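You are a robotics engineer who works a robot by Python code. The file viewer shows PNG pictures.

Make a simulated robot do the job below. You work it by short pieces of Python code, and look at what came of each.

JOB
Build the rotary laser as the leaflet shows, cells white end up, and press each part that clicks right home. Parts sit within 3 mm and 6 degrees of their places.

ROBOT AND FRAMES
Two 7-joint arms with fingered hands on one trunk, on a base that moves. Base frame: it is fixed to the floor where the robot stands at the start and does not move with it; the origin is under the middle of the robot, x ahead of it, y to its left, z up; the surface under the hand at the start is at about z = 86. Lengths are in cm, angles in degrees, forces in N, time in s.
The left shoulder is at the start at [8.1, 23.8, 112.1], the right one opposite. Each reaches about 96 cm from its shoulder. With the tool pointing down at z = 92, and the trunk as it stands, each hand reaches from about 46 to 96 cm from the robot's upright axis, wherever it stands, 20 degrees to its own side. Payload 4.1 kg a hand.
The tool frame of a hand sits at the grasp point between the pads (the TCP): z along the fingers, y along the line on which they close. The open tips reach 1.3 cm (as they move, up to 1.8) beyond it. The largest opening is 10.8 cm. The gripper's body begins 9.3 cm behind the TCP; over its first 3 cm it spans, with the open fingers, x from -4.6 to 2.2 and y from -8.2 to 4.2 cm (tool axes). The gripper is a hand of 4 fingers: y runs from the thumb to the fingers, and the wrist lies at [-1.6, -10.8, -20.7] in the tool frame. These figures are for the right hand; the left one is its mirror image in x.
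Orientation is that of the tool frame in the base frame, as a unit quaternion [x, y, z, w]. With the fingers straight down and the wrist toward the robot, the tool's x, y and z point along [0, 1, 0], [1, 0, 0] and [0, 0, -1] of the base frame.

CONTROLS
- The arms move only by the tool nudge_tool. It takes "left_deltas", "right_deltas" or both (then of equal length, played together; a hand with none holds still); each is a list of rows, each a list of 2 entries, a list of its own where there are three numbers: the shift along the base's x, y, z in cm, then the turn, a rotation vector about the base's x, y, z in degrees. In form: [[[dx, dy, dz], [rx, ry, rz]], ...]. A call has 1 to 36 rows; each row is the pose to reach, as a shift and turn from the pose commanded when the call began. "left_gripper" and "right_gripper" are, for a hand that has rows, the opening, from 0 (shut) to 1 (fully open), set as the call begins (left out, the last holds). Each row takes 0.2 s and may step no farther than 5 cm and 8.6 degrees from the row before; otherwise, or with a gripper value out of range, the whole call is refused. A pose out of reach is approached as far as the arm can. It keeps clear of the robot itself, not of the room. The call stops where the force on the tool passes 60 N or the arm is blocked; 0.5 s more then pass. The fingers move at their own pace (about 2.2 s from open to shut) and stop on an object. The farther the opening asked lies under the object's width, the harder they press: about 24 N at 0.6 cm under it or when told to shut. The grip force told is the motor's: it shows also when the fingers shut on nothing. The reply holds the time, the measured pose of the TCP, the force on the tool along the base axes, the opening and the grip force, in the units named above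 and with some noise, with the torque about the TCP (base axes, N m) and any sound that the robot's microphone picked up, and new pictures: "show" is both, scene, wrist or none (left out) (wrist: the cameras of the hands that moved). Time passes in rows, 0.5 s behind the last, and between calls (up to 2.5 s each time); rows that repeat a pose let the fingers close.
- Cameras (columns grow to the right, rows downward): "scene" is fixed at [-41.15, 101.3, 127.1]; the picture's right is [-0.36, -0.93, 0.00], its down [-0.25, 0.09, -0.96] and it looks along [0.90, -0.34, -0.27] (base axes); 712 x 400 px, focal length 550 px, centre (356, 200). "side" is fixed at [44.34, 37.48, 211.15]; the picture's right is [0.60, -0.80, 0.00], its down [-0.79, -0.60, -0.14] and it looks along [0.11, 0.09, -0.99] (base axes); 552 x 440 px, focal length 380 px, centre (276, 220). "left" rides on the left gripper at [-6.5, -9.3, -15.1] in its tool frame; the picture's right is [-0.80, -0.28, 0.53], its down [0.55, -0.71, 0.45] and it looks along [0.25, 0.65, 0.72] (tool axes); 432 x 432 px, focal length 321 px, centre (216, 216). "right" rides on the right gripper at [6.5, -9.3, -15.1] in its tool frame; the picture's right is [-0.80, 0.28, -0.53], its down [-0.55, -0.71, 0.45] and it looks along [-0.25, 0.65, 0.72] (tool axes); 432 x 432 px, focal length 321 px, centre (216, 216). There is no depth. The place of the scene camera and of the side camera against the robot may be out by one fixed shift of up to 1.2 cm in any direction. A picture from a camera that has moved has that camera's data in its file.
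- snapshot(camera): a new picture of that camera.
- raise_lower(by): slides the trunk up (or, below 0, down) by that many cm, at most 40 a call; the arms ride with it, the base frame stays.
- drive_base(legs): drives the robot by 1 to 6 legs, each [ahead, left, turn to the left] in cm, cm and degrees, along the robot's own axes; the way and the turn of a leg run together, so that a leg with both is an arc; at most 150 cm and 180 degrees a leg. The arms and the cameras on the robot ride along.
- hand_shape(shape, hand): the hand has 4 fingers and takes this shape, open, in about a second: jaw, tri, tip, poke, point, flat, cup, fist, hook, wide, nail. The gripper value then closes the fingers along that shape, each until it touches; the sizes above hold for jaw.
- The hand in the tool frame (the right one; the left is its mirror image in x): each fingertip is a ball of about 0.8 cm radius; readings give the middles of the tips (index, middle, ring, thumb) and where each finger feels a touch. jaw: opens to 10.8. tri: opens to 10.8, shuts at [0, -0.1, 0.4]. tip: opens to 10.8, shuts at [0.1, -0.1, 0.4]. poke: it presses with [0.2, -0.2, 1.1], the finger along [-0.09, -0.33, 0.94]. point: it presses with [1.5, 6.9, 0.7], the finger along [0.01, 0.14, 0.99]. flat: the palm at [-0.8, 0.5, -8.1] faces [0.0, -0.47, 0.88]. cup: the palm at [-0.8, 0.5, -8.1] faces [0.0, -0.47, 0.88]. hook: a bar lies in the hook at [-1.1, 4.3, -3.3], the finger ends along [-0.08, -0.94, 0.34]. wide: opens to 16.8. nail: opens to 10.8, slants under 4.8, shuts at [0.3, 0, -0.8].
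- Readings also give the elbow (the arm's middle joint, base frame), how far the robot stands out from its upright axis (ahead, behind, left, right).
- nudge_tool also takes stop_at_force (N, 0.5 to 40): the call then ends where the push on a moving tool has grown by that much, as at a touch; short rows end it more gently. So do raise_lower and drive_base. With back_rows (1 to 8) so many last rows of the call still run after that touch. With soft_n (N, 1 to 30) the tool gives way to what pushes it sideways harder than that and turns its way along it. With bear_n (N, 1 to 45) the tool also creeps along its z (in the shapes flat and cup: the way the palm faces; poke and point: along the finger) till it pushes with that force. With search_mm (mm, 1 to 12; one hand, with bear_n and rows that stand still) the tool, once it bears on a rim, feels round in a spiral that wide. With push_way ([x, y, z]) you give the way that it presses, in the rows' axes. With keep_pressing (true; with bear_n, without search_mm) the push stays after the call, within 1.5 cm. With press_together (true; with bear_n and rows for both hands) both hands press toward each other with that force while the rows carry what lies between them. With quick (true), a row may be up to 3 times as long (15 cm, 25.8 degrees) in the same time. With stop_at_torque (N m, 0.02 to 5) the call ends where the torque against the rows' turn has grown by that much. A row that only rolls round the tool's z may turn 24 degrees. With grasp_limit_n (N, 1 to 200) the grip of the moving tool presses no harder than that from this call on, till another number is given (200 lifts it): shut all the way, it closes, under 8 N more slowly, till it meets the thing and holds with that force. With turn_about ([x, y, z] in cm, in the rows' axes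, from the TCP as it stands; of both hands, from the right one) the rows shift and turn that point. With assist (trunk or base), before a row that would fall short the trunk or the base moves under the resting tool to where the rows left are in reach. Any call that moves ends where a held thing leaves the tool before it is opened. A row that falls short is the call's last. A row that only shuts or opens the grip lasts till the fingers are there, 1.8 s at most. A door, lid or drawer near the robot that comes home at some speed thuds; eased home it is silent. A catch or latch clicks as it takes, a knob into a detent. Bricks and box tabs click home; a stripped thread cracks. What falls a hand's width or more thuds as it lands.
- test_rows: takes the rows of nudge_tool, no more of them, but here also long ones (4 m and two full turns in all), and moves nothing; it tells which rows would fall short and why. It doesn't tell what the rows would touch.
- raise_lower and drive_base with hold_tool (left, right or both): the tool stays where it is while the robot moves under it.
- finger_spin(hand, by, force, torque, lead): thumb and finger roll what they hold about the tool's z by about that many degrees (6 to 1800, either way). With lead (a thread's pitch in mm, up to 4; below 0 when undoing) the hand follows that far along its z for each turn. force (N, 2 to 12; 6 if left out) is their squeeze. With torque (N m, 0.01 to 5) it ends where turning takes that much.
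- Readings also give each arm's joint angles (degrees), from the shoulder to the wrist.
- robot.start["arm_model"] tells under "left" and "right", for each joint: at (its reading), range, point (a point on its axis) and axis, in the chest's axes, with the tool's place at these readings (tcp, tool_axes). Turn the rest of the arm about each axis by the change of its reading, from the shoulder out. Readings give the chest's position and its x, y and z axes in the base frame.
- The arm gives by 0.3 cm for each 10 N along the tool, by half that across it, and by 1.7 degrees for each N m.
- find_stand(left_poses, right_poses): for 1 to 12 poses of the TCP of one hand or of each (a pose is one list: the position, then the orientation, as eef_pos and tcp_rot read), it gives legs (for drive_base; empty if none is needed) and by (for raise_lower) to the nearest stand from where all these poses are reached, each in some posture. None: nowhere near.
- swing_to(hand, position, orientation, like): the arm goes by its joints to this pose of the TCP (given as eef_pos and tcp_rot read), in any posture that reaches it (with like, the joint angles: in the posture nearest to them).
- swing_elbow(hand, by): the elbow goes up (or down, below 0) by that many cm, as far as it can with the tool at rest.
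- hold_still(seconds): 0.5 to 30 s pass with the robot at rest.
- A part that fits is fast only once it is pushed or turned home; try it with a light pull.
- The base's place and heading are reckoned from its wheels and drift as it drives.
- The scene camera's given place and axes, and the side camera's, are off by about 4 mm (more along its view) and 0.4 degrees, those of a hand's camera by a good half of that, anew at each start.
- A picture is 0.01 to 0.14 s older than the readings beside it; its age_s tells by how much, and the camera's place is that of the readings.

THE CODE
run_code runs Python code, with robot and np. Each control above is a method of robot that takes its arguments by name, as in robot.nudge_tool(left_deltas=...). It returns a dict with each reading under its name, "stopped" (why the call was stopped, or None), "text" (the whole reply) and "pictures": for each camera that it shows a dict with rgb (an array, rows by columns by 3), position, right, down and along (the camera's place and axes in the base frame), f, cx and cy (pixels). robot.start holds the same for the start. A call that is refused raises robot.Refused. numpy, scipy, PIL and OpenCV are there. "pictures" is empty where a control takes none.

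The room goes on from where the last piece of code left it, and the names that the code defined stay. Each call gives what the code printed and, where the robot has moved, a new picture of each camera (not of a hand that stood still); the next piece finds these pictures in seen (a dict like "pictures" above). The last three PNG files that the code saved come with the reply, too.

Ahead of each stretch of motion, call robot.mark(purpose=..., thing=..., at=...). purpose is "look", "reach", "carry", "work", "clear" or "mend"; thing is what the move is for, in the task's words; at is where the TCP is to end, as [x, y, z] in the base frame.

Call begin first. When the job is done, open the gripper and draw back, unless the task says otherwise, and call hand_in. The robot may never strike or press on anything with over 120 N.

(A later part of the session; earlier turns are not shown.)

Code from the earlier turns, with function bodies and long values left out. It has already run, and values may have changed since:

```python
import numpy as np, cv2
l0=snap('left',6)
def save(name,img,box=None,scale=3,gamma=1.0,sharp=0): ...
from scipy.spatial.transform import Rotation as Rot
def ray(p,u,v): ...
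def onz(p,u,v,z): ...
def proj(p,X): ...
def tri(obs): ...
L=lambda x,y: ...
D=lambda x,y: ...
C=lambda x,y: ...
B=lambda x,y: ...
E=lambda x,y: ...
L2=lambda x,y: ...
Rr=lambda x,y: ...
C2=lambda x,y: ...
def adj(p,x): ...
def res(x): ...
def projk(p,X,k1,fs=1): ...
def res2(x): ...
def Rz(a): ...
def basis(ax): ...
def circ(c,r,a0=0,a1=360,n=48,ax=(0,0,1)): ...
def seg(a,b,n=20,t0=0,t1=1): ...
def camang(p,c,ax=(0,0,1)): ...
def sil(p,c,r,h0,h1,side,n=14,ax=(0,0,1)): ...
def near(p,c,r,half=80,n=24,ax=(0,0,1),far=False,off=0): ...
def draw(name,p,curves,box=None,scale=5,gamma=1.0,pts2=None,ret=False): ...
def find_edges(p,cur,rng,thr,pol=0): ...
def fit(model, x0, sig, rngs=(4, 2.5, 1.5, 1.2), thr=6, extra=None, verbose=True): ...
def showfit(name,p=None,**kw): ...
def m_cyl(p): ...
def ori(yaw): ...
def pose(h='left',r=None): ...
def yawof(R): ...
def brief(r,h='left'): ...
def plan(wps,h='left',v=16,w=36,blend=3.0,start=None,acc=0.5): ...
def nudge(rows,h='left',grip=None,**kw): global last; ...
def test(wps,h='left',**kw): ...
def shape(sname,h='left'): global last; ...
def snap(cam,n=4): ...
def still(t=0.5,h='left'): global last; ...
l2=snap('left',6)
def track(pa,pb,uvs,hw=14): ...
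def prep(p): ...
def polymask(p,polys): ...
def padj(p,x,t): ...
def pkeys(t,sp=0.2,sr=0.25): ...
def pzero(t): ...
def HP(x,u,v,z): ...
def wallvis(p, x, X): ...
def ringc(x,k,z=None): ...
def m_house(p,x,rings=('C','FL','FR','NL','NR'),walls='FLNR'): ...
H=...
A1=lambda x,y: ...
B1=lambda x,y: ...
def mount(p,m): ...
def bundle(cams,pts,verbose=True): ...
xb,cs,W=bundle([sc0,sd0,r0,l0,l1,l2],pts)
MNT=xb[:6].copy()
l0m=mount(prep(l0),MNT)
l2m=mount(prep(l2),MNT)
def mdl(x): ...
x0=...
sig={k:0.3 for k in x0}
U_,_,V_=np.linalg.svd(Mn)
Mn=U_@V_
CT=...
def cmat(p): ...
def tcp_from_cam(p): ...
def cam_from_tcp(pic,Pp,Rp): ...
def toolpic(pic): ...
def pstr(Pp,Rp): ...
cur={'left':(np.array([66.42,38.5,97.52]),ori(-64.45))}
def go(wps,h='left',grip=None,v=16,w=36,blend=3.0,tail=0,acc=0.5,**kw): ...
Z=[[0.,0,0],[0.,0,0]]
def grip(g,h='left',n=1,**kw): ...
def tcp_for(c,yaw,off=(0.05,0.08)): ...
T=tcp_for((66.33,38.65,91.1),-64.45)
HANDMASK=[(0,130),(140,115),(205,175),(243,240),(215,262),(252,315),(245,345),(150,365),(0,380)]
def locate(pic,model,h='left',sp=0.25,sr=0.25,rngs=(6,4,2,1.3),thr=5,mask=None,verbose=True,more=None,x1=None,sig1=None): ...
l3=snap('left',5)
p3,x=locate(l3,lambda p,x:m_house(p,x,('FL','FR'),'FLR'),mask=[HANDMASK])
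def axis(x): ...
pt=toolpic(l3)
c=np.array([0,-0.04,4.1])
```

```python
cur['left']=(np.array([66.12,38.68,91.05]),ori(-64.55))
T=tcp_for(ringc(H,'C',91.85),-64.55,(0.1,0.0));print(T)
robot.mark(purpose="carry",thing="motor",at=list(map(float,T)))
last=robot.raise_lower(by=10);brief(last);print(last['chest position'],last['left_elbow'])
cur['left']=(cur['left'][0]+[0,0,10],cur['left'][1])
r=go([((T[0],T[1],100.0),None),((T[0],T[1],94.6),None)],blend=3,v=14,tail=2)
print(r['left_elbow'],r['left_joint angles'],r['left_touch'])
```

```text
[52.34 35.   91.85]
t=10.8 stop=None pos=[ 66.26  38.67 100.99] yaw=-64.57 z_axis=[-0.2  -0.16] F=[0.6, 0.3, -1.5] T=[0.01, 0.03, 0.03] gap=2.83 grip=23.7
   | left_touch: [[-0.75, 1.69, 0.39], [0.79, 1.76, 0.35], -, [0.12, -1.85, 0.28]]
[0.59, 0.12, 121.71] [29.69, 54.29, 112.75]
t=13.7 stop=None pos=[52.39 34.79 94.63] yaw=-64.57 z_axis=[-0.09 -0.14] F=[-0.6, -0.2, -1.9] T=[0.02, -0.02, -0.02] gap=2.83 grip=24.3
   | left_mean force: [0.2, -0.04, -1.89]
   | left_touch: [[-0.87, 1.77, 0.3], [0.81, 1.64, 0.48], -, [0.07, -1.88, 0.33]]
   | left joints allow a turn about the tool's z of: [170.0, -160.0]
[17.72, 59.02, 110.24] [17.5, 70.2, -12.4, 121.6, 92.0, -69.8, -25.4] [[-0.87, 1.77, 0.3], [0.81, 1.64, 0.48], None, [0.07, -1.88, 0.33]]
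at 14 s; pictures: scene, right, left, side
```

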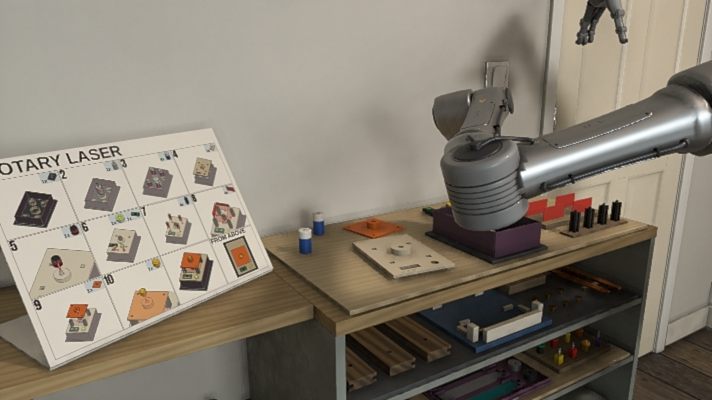

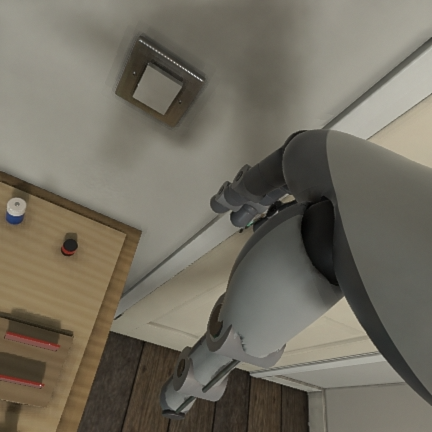

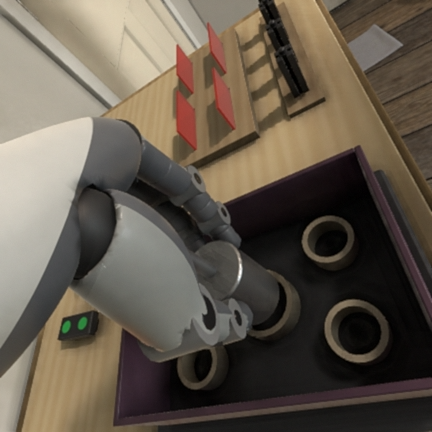

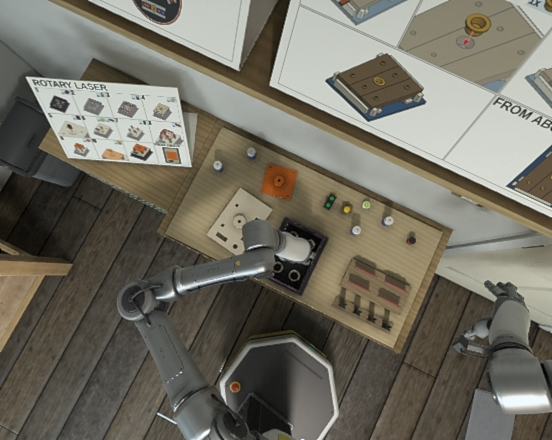

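```python
l4=snap('left',6)
MM=[(190,240),(240,240),(285,285),(280,325),(245,335)]
def m_house(p,x,rings=('C','FL','FR','NL','NR'),walls='FLNR',inner=False):
    out=[];a,b,t,z=x['a'],x['b'],x['t'],x['zw']
    for o in((0,t) if inner else (0,)):
        cs={'F':((a-o,-b+o),(a-o,b-o)),'L':((a-o,b-o),(-a+o,b-o)),'N':((-a+o,b-o),(-a+o,-b+o)),'R':((-a+o,-b+o),(a-o,-b+o))}
        for k in walls: out.append((p,seg(HP(x,*cs[k][0],z),HP(x,*cs[k][1],z),30,0.04,0.96)))
    for k in rings:
        c=ringc(x,k);ri,ro=(x['Ri'],x['Ro']) if k=='C' else (x['ri'],x['ro'])
        out+=[(p,circ(c,ri)),(p,circ(c,ro))]
    return out
p4,x=locate(l4,lambda p,x:m_house(p,x,('FL','NL','NR','C'),'FLNR'),sr=0.12,mask=[HANDMASK,MM],x1={},sig1=dict(a=0.1,b=0.05,zw=0.1))
showfit('a.png',box=(100,130,432,432),scale=3.8,gamma=0.7)
save('b.png',l4['rgb'],(180,225,310,350),8,gamma=0.6)
save('c.png',l4['rgb'],(160,0,340,180),7,gamma=0.7)
```

```text
Kx=-0.096(0.028) Ky=0.008(0.029) Kz=0.182(0.024) Ka=-0.007(0.081) Kb=-0.033(0.081) Kc=0.019(0.025) a=9.485(0.007) b=6.458(0.007) zw=92.937(0.012)
n 347 med|r| 0.14
vision TCP [52.25 35.01 94.79] yaw=-64.53 zax=[ 0.03 -0.01]  | cur [52.34 35.   94.6 ] yaw=-64.55 zax=[0. 0.]
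a.png box (100, 130, 432, 432) scale 3.8
at 14 s; pictures: a.png, b.png, c.png
```

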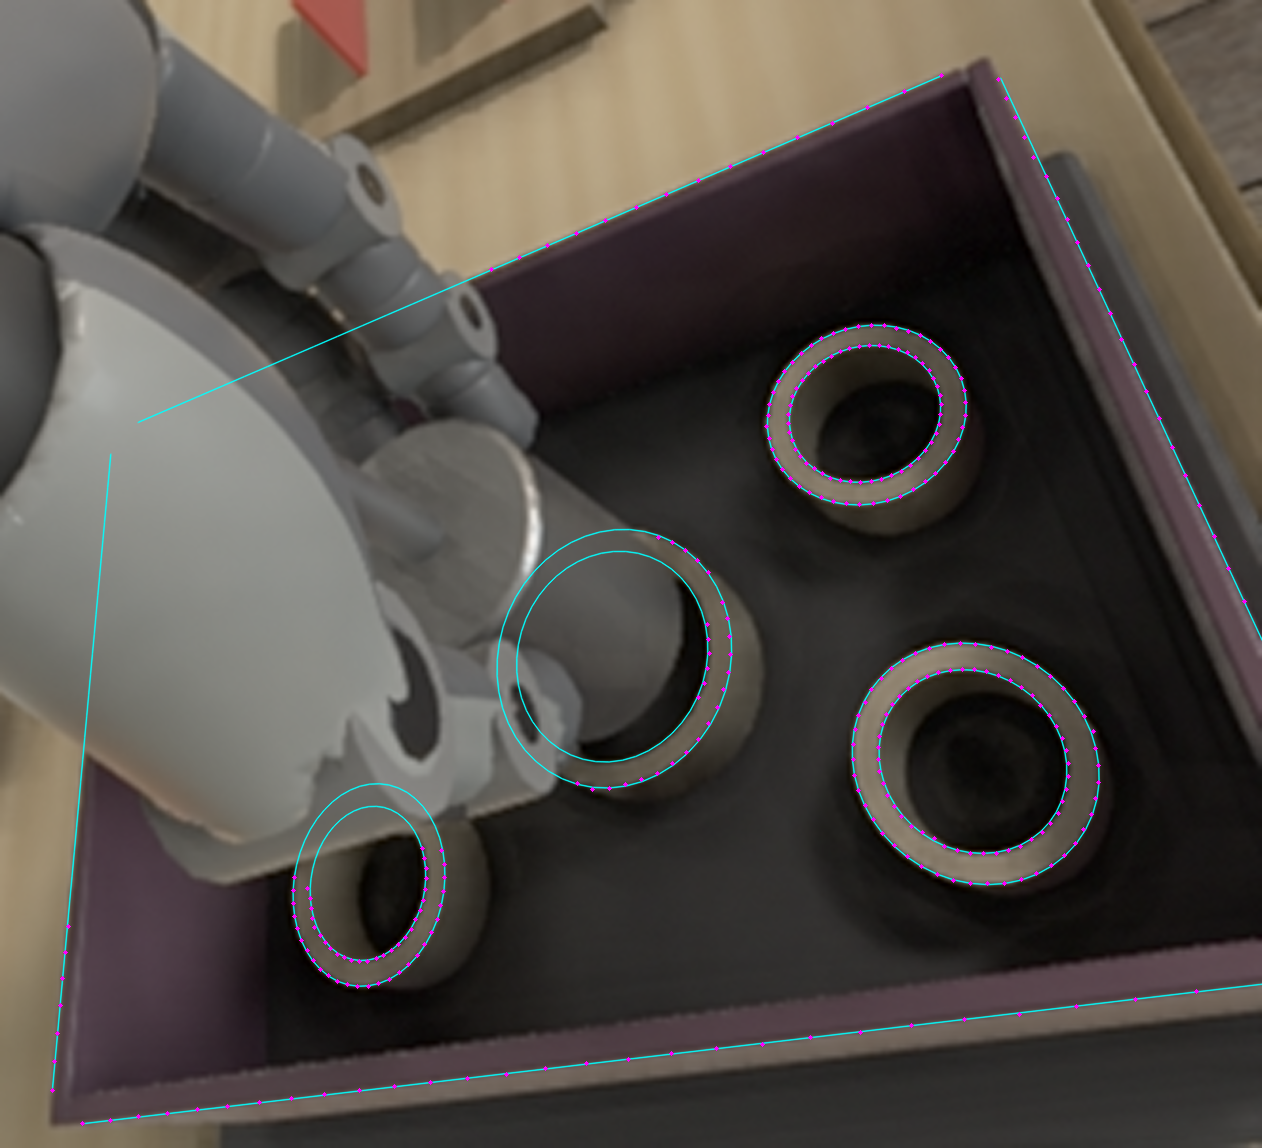

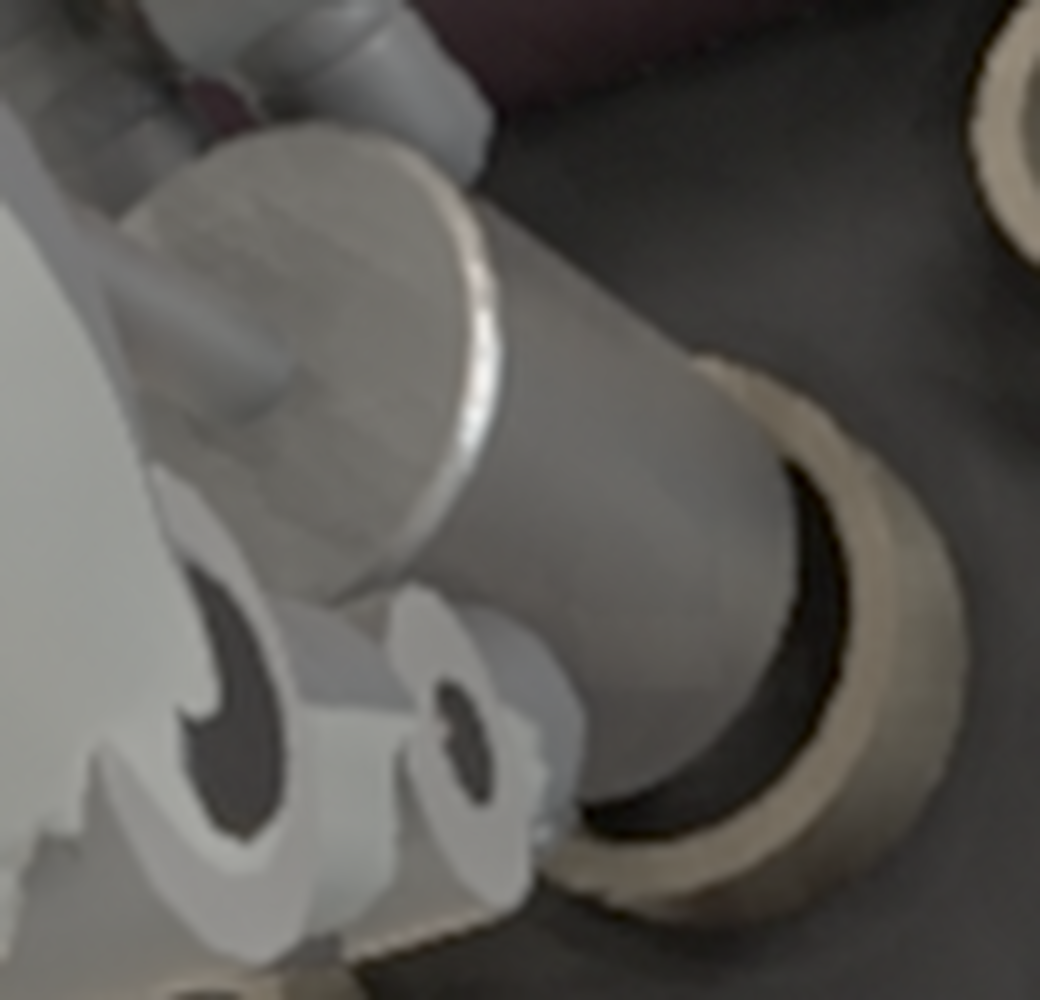

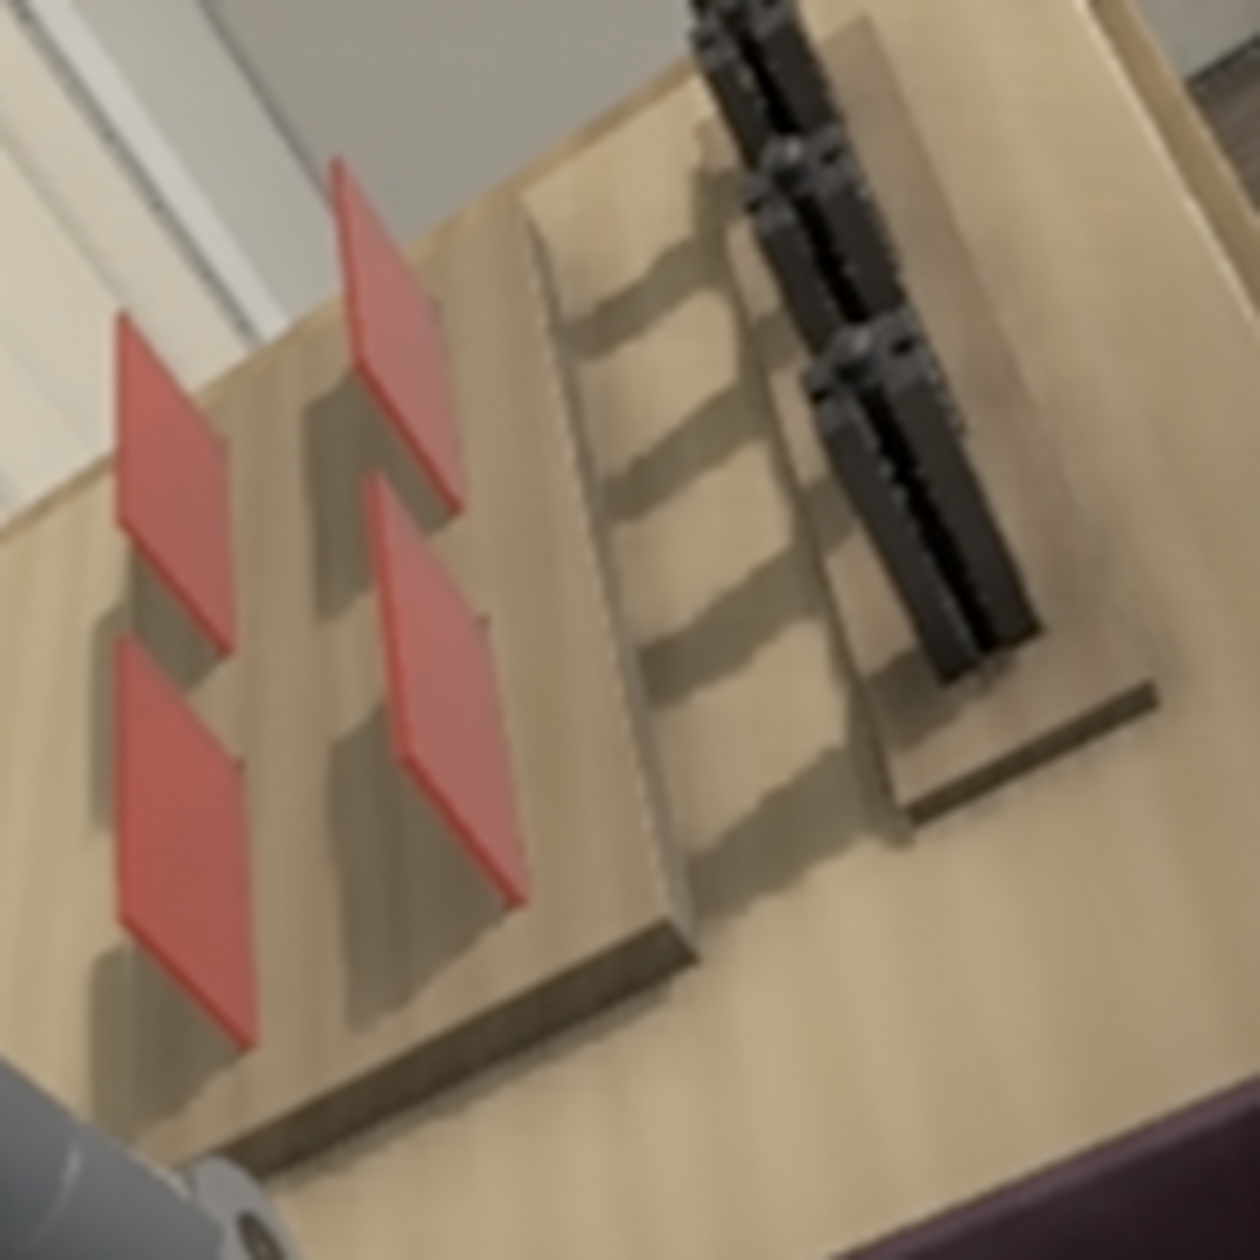

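```python
H.update(a=9.48,b=6.47,zw=92.93)
THUMB=[(0,130),(140,115),(160,200),(190,250),(200,285),(212,303),(232,296),(252,308),(256,330),(245,345),(150,365),(0,380)]
def held_cyl(p,r,h,zoff,off=(0.1,0.0),thumb=THUMB,topfar=True,rngs=(4,2.5,1.5,1.2),zs=0.05,thr=5,toparc=(-70,10),**kw):
    q=dict(p);polymask(q,[thumb]);Pp,Rp=tcp_from_cam(p);c0=Pp+Rp.apply([off[0],off[1],zoff])
    def m(x):
        ax=axis(x);c=np.array([x['x'],x['y'],x['z']]);a,_=camang(q,c,ax)
        out=[(q,near(q,c,x['r'],80,30,ax)),(q,sil(q,c,x['r'],0.2,h-0.5,1,20,ax)),(q,sil(q,c,x['r'],0.2,h-0.5,-1,20,ax))]
        if topfar: out.append((q,circ(c+ax*h,x['r']-0.02,a+180+toparc[0],a+180+toparc[1],16,ax)))
        return out
    x=fit(m,dict(x=c0[0],y=c0[1],z=c0[2],tx=0,ty=0,r=r),dict(x=.4,y=.4,z=zs,tx=3,ty=3,r=0.02),rngs=rngs,thr=thr)
    c=np.array([x['x'],x['y'],x['z']]);print('bottom in tool',Rp.inv().apply(c-Pp),'grip-level centre in tool',Rp.inv().apply(c+axis(x)*(zoff-0.35)-Pp))
    return x,c
x,c=held_cyl(p4,1.86,4.86,4.05);showfit('a.png',gamma=0.6);print(ringc(H,'C')-c)
```

```text
x=52.355(0.031) y=34.956(0.018) z=90.763(0.048) tx=0.210(0.529) ty=0.152(0.490) r=1.891(0.014)
n 52 med|r| 0.12
bottom in tool [0.07 0.09 4.03] grip-level centre in tool [0.09 0.09 0.33]
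a.png box (173, 225, 294, 340) scale 9.091
[ 0.07  0.09 -1.3 ]
at 14 s; pictures: a.png
```

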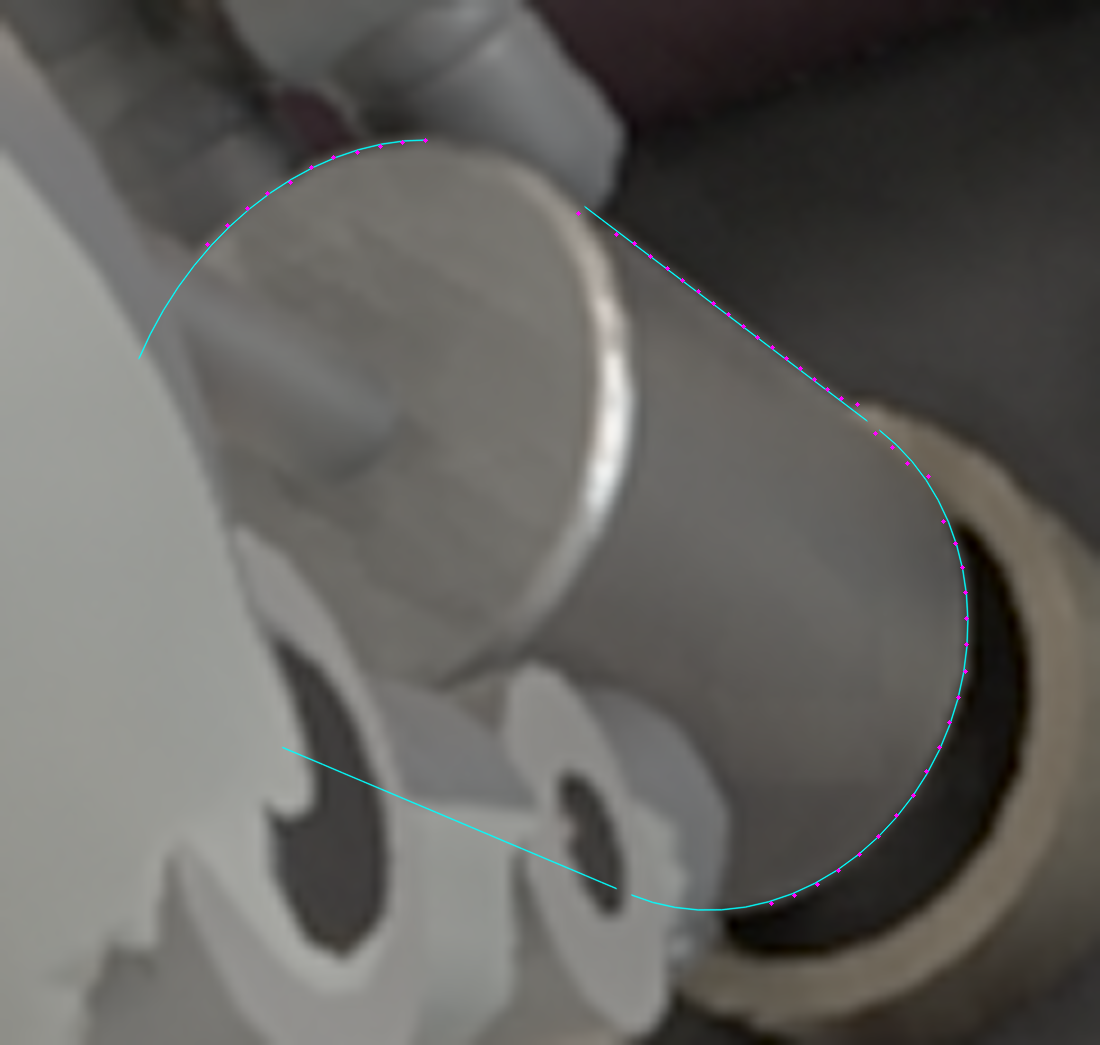

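```python
cur['left']=(tcp_from_cam(p4)[0],ori(-64.55))
Pc=cur['left'][0]+[0.07,0.09,0]
r=go([(Pc-[0,0,0.5],None),(Pc-[0,0,3.4],None)],v=2.0,blend=0.2,acc=0.3,stop_at_force=6)
print(r['left_touch'])
```

```text
t=16.5 stop=stopped in row 11 (left hand): the force on the tool changed by as much as was asked; the commanded pose now lies on the row's line, as far along as the tool got pos=[52.36 35.02 91.69] yaw=-64.57 z_axis=[-0.09 -0.14] F=[-1.2, 0.6, 0.1] T=[0.0, -0.01, -0.02] gap=2.79 grip=23.9
   | left_touch: [[-0.76, 1.75, 0.43], [0.81, 1.71, 0.33], -, [0.12, -1.86, 0.28]]
   | left joints allow a turn about the tool's z of: [170.0, -110.0]
   | stopped in row 11 (left hand): the force on the tool changed by as much as was asked; the commanded pose now lies on the row's line, as far along as the tool got
[[-0.76, 1.75, 0.43], [0.81, 1.71, 0.33], None, [0.12, -1.86, 0.28]]
at 17 s; pictures: scene, left, side
```

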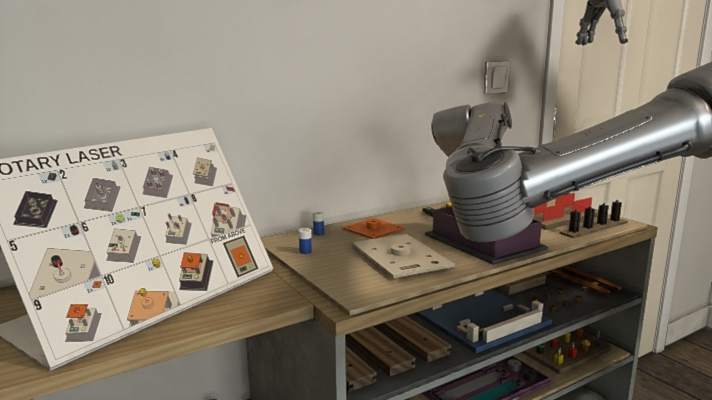

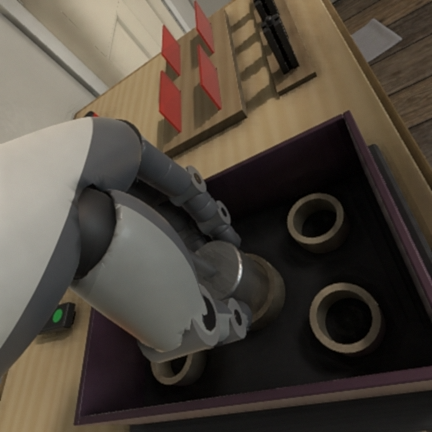

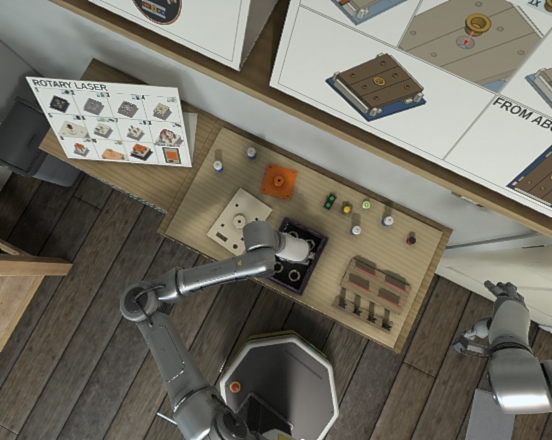

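```python
l5=snap('left',6)
def mm(p,x):
    out=m_house(p,x,('FL','NL','NR','C'),'FLNR')
    for k in('NR','NL'):
        out.append((p,near(p,ringc(x,k,x['zf']),x['ri'],60,16,far=True)))
    out.append((p,near(p,ringc(x,'NR',x['zf']),x['ro'],50,16)))
    return out
p5,x=locate(l5,mm,sr=0.12,mask=[HANDMASK,MM],x1=dict(zf=87.8),sig1=dict(zf=0.4),rngs=(4,2,1.3),thr=3)
showfit('a.png',box=(200,170,400,370),scale=5,gamma=0.6)
print(np.abs(l5['rgb'][240:270,200:240]-l4['rgb'][240:270,200:240]).mean(),track(l4,l5,[(238,262),(215,243)],6))
```

```text
Kx=-0.078(0.019) Ky=0.097(0.014) Kz=0.159(0.020) Ka=0.016(0.053) Kb=-0.110(0.069) Kc=0.039(0.023) zf=87.961(0.013)
n 354 med|r| 0.18
vision TCP [52.31 35.13 91.87] yaw=-64.53 zax=[ 0.02 -0.12]  | cur [52.36 35.02 91.69] yaw=-64.57 zax=[-0.09 -0.14]
a.png box (200, 170, 400, 370) scale 5
2.418148148148148 [[-0.01  0.14]
 [ 0.18 -0.14]]
at 17 s; pictures: a.png
```

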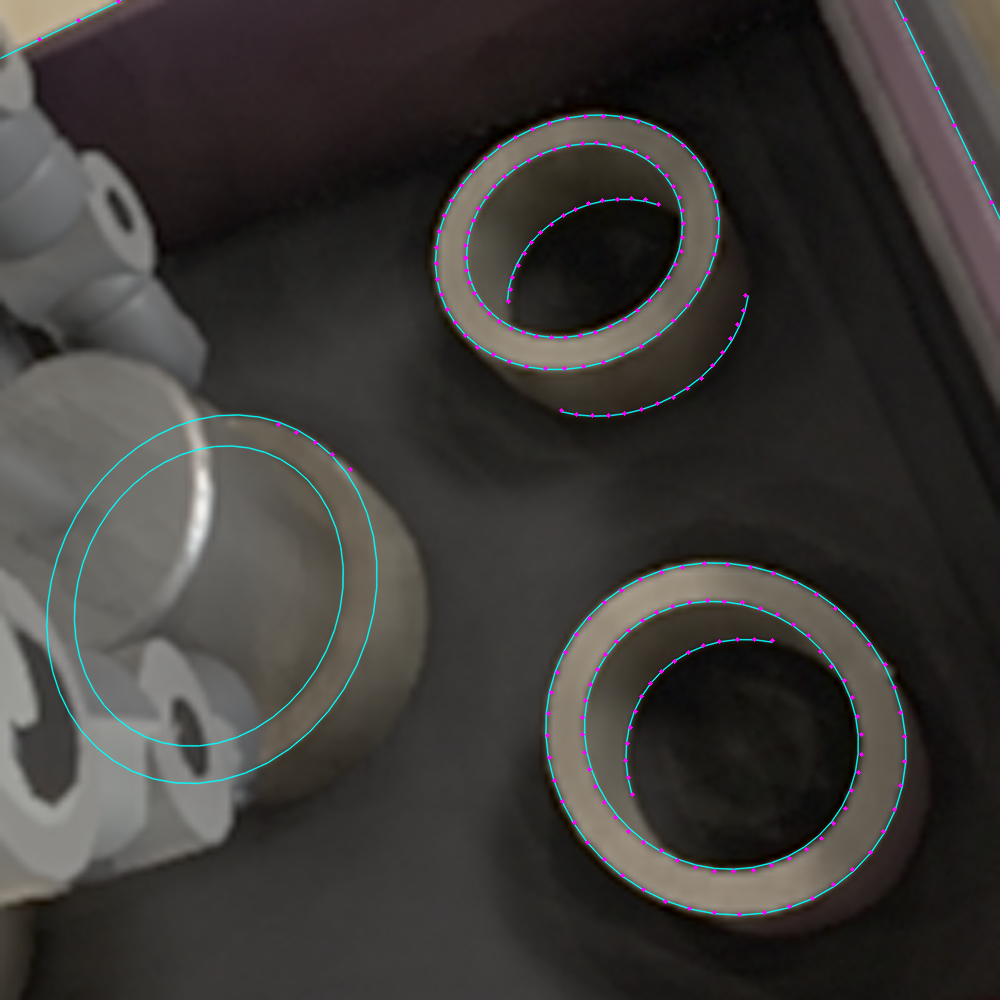

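```python
cur['left']=(tcp_from_cam(p5)[0],ori(-64.55))
robot.mark(purpose="work",thing="motor",at=[52.3,35.1,91.8])
r=nudge([Z]*5,bear_n=15);print(r['text'])
```

```text
t=18.0 stop=None pos=[52.31 34.91 91.54] yaw=-64.57 z_axis=[0.22 0.05] F=[-2.3, 0.7, 12.9] T=[0.05, -0.03, -0.01] gap=2.85 grip=23.6
   | left_mean force: [-1.69, 0.54, 10.62]
   | left_touch: [[-0.84, 1.58, 0.43], [0.8, 1.71, 0.31], -, [0.09, -1.92, 0.36]]
   | left joints allow a turn about the tool's z of: [170.0, -110.0]
t: 18.0
left_eef_pos: [52.31, 34.91, 91.54]
left_tcp_rot: [0.975, 0.22, 0.002, 0.0]
left_force: [-2.3, 0.7, 12.9]
left_mean force: [-1.69, 0.54, 10.62]
left_torque: [0.05, -0.03, -0.01]
left_finger_gap: 2.85
left_grip_force: 23.6
left_shape: tri
left_fingertips: [[-1.01, 2.11, 0.4], [0.91, 2.18, 0.37], [2.66, -0.48, -7.1], [0.21, -2.46, 0.29]]
left_touch: [[-0.84, 1.58, 0.43], [0.8, 1.71, 0.31], -, [0.09, -1.92, 0.36]]
left_joint angles: [15.9, 68.1, -14.5, 119.9, 89.1, -68.0, -27.7]
left_elbow: [17.04, 58.75, 108.73]
right_eef_pos: [63.9, -2.61, 128.76]
right_tcp_rot: [0.707, 0.707, -0.002, 0.0]
right_force: [-0.1, 1.3, 0.5]
right_mean force: [0.01, -0.01, -0.04]
right_torque: [0.0, -0.01, -0.01]
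right_finger_gap: 10.78
right_grip_force: 0.0
right_shape: jaw
right_fingertips: [[0.9, 6.03, 0.38], [-0.98, 6.22, 0.42], [-2.72, 6.24, -0.01], [-0.68, -6.07, 0.23]]
right_joint angles: [102.5, 42.4, -54.0, 82.0, -108.1, 98.9, -122.5]
right_elbow: [43.65, -33.56, 137.6]
left joints allow a turn about the tool's z of: [170.0, -110.0]
trunk travel left (down, up): [-72.5, 21.5]
robot x, y, heading: [-0.08, -0.04, -0.0]
stands out: [72.1, 28.9, 67.0, 41.6]
chest position: [0.39, 0.01, 121.86]
chest axes: [[1.0, 0.0, -0.0024], [0.0, 1.0, -0.0008], [0.0024, 0.0008, 1.0]]
at 18 s; pictures: scene, side
```

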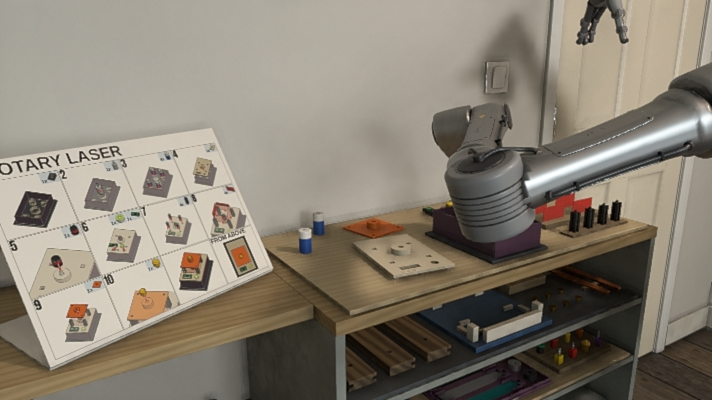

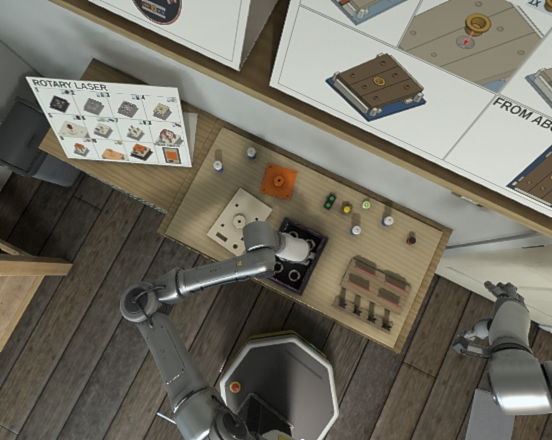

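```python
TY=10.8
def go(wps,h='left',grip=None,v=16,w=36,blend=3.0,tail=0,acc=0.5,pre=0,**kw):
    rows=[Z]*pre+plan(wps,h,v,w,blend,start=cur[h],acc=acc);rows+=[rows[-1]]*tail
    r=nudge(rows,h,grip,**kw)
    if r['stopped']: cur[h]=pose(h)
    else: cur[h]=(cur[h][0]+rows[-1][0],Rot.from_rotvec(np.radians(rows[-1][1]))*cur[h][1])
    return r
def tst(wps,h='left',**kw):
    rows=plan(wps,h,start=cur[h],**{'v':22,'w':40,**kw});t=robot.test_rows(**{h+'_deltas':rows[:36]})['text'];print(len(rows),t.split('\n')[0][:400])
cur['left']=(np.array([52.31,35.1,91.5]),ori(-64.55))
CELL={'C':np.array([70.99,23.85]),'D':np.array([79.7,17.4]),'A':W['cellA'][:2],'B':W['cellB'][:2]}
for k,rg,yw in(('C','FR',TY-31),('D','NR',TY-30),('B','FL',TY-42),('A','NL',TY-45)):
    tst([((*CELL[k],99),yw),((*CELL[k],91.4),None)]);tst([(ringc(H,rg,99),yw),(ringc(H,rg,92),None)])
robot.mark(purpose="clear",thing="motor",at=[52.3,35.1,99])
go([((52.31,35.1,98.6),None)],grip=5.0,pre=2,v=14)
yw=TY-31;T=tcp_for((*CELL['C'],91.45),yw,(0.05,0.1))
robot.mark(purpose="reach",thing="cell",at=list(map(float,T)))
r=go([((T[0]-3,T[1]+1.5,98.6),yw-6),((T[0],T[1],94.2),yw)],grip=4.4,blend=4,v=18,tail=2)
```

```text
10 every row is in reach
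10 every row is in reach
12 every row is in reach
10 every row is in reach
13 left hand would fall short: row 11, 12, 13 (row 11: the arm is stretched; short by 1.8 cm and 0.0 degrees; the last pose is in reach with the trunk moved by -10.0 cm; with assist the robot looks for a place from which the rows are in reach)
9 every row is in reach
14 every row is in reach
8 every row is in reach
t=22.0 stop=None pos=[52.48 35.08 98.1 ] yaw=-64.57 z_axis=[0.11 0.03] F=[0.1, -0.7, 0.5] T=[0.0, -0.02, -0.02] gap=5.05 grip=0.1
   | left joints allow a turn about the tool's z of: [170.0, -160.0]
t=25.0 stop=None pos=[71.08 23.73 93.73] yaw=-20.20 z_axis=[ 0.23 -0.12] F=[0.1, -0.4, -0.1] T=[0.02, -0.01, 0.03] gap=4.4 grip=0.1
   | left_mean force: [0.06, 0.27, 0.14]
   | left joints allow a turn about the tool's z of: [130.0, -70.0]
at 25 s; pictures: scene, left, side
```

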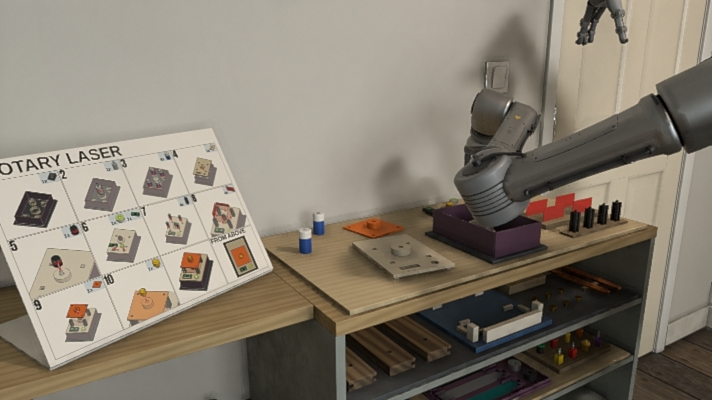

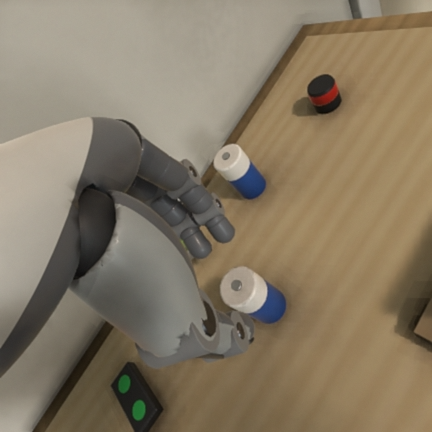

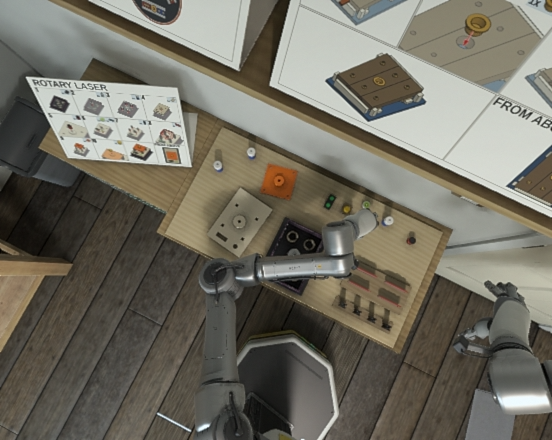

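```python
cur['left']=(cur['left'][0]+[0.05,0,-0.38],cur['left'][1])
OPENMASK=[(0,130),(140,115),(200,165),(238,235),(200,262),(200,288),(215,308),(240,305),(260,325),(250,358),(140,372),(0,380)]
ZT=87.03
def cylm(p,c,r,h,e=0.0):
    c=np.asarray(c,float)
    return [(p,near(p,c+[0,0,h],r-e,far=True)),(p,sil(p,c,r,0.3,h-0.3,1)),(p,sil(p,c,r,0.3,h-0.3,-1)),(p,near(p,c,r-e))]
l6=snap('left',5)
def mm(p,x):
    return cylm(p,(x['Cx'],x['Cy'],ZT),x['r'],x['h'])+cylm(p,(x['Dx'],x['Dy'],ZT),x['r'],x['h'])+cylm(p,(x['Hx'],x['Hy'],ZT),x['hr'],x['hh'])
p6,x=locate(l6,mm,sp=0.15,sr=0.12,mask=[OPENMASK],x1=dict(Cx=70.99,Cy=23.85,Dx=79.7,Dy=17.4,r=1.24,h=4.78,Hx=79.45,Hy=7.45,hr=1.1,hh=2.25),sig1=dict(Cx=.08,Cy=.08,Dx=.1,Dy=.1,r=.02,h=.03,Hx=.2,Hy=.2,hr=.2,hh=.3))
showfit('a.png',box=(190,60,360,340),scale=4.5)
```

```text
Kx=-0.089(0.083) Ky=0.038(0.068) Kz=0.050(0.088) Ka=-0.113(0.093) Kb=0.005(0.101) Kc=0.017(0.115) Cx=71.001(0.057) Cy=23.875(0.058) Dx=79.728(0.064) Dy=17.369(0.059) r=1.266(0.008) h=4.732(0.022) Hx=79.427(0.071) Hy=7.351(0.078) hr=1.132(0.010) hh=2.329(0.026)
n 216 med|r| 0.15
vision TCP [70.84 23.85 93.86] yaw=-20.18 zax=[-0.01 -0.11]  | cur [70.93 23.84 93.82] yaw=-20.20 zax=[0. 0.]
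a.png box (190, 60, 360, 340) scale 4.5
at 25 s; pictures: a.png
```

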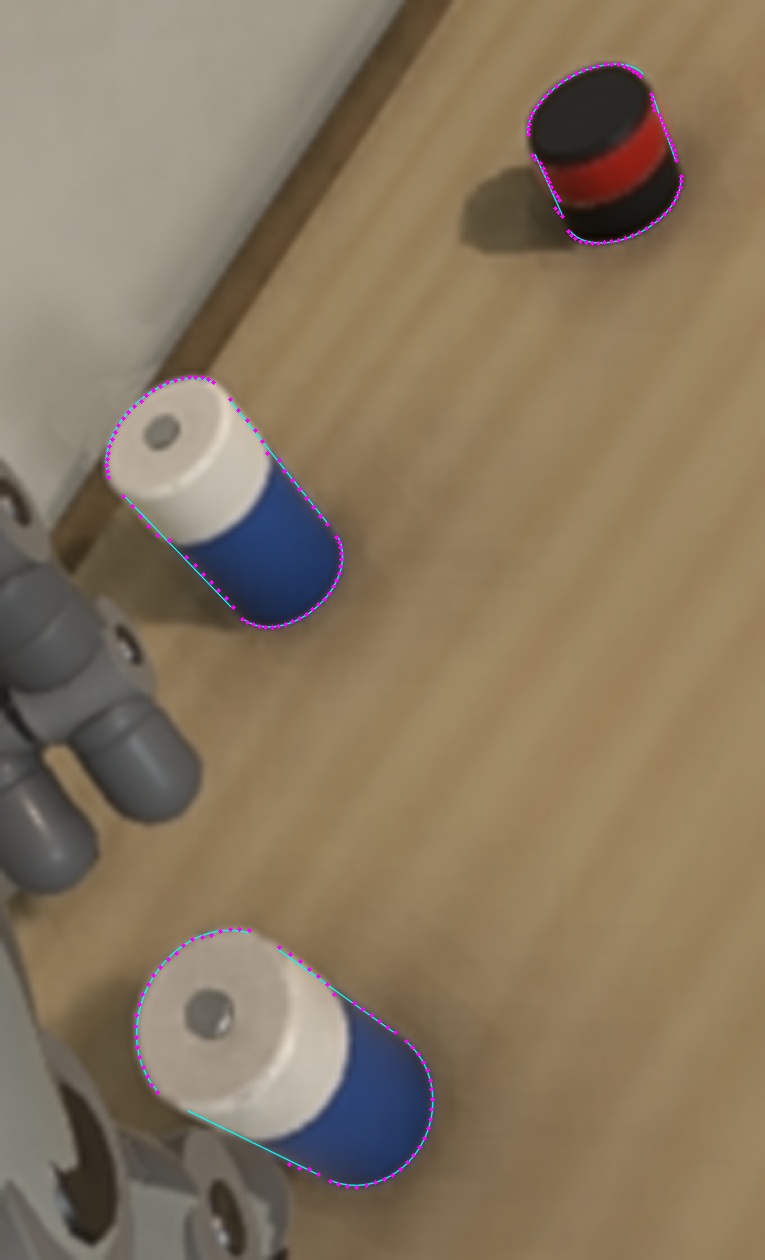

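```python
CELL['D']=np.array([x['Dx'],x['Dy']]);HEAD=np.array([x['Hx'],x['Hy']])
cur['left']=(tcp_from_cam(p6)[0],ori(yw))
T=tcp_for((x['Cx'],x['Cy'],91.6),yw,(0.07,0.13))
go([(T,None)],v=6)
grip(0)
l7=snap('left',4)
zoff=91.6-ZT
T2=tcp_for(ringc(H,'FR',89.46+1.0+zoff),yw,(0.07,0.13))
robot.mark(purpose="carry",thing="cell",at=[float(T2[0]),float(T2[1]),92.5])
r=go([((T[0],T[1],100),None),((T2[0],T2[1],100),None),(T2,None)],blend=2.5,v=16,tail=2)
l8=snap('left',5)
```

```text
t=26.3 stop=None pos=[71.15 23.85 91.33] yaw=-20.20 z_axis=[ 0.16 -0.03] F=[-0.7, 0.8, 0.0] T=[-0.04, 0.01, 0.03] gap=4.4 grip=0.0
   | left joints allow a turn about the tool's z of: [130.0, -80.0]
t=27.8 stop=None pos=[71.15 23.83 91.31] yaw=-20.20 z_axis=[ 0.16 -0.03] F=[1.0, -0.1, 0.0] T=[-0.02, 0.03, 0.02] gap=2.07 grip=16.9
   | left_mean force: [0.26, 0.22, 0.23]
   | left_touch: [[-0.59, 1.09, 0.38], [0.75, 1.14, 0.44], -, [0.02, -1.26, 0.29]]
   | left joints allow a turn about the tool's z of: [130.0, -80.0]
[[-0.91, 1.62, 0.3], [0.89, 1.6, 0.37], [2.74, -0.75, -6.07], [0.03, -1.94, 0.21]] [('left_touch', [[-0.59, 1.09, 0.38], [0.75, 1.14, 0.44], None, [0.02, -1.26, 0.29]])]
t=31.1 stop=None pos=[58.43 33.01 94.9 ] yaw=-20.11 z_axis=[ 0.16 -0.03] F=[-0.3, -0.1, 0.4] T=[-0.02, -0.03, 0.02] gap=1.61 grip=23.9
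   | left_mean force: [0.11, -0.01, -0.9]
   | left_touch: [[-0.74, 1.08, 0.4], [0.6, 1.19, 0.51], -, [-0.03, -1.22, 0.28]]
   | left joints allow a turn about the tool's z of: [210.0, -120.0]
at 31 s; pictures: scene, left, side
```

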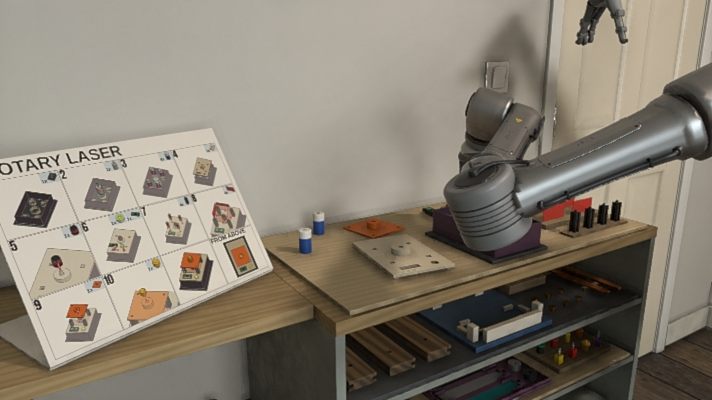

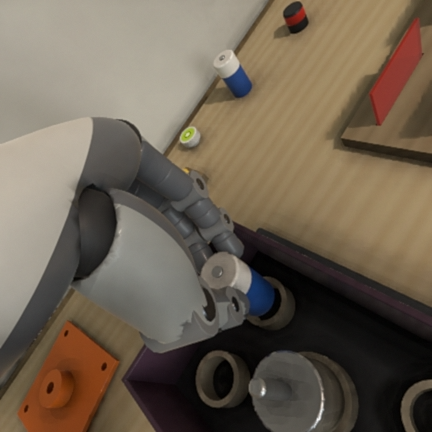

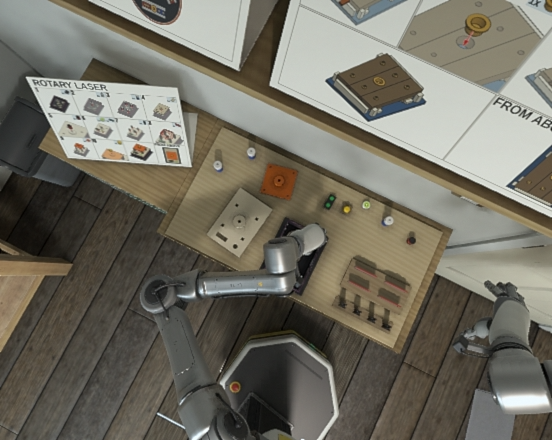

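```python
CM=[(198,250),(235,250),(278,290),(272,312),(250,318),(205,290)]
HM2=[(0,130),(140,115),(205,175),(246,245),(215,262),(252,305),(245,328),(150,355),(0,380)]
MOT=[(246,375),(280,346),(335,355),(360,400),(350,432),(255,432)]
p8,x=locate(l8,lambda p,x:m_house(p,x,('FL','FR','NR'),'FLR')+cylm(p,(*CELL['D'],ZT),1.266,4.735)+cylm(p,(*HEAD,ZT),1.13,2.33),sr=0.12,mask=[HM2,CM,MOT])
showfit('a.png',box=(110,190,432,432),scale=4,gamma=0.7)
TH2=[(0,130),(140,115),(160,200),(190,250),(200,278),(210,292),(232,285),(250,295),(254,312),(245,330),(150,355),(0,380)]
x,c=held_cyl(p8,1.27,4.74,zoff,off=(0,0),thumb=TH2,toparc=(-70,60));showfit('b.png',gamma=0.7);print(ringc(H,'FR')-c)
save('c.png',l7['rgb'],(180,225,310,350),8,gamma=0.7)
```

```text
Kx=0.061(0.021) Ky=0.134(0.018) Kz=-0.038(0.022) Ka=-0.137(0.049) Kb=0.036(0.062) Kc=-0.108(0.013)
n 330 med|r| 0.17
vision TCP [58.28 33.2  94.98] yaw=-20.31 zax=[-0.04 -0.14]  | cur [58.23 33.12 95.03] yaw=-20.20 zax=[0. 0.]
a.png box (110, 190, 432, 432) scale 4
x=58.370(0.031) y=33.161(0.014) z=90.426(0.049) tx=1.651(0.556) ty=-0.713(0.219) r=1.290(0.012)
n 59 med|r| 0.13
bottom in tool [0.01 0.09 4.55] grip-level centre in tool [-0.01  0.23  0.34]
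b.png box (185, 236, 289, 331) scale 10.577
[ 0.   -0.02 -0.97]
at 31 s; pictures: a.png, b.png, c.png
```

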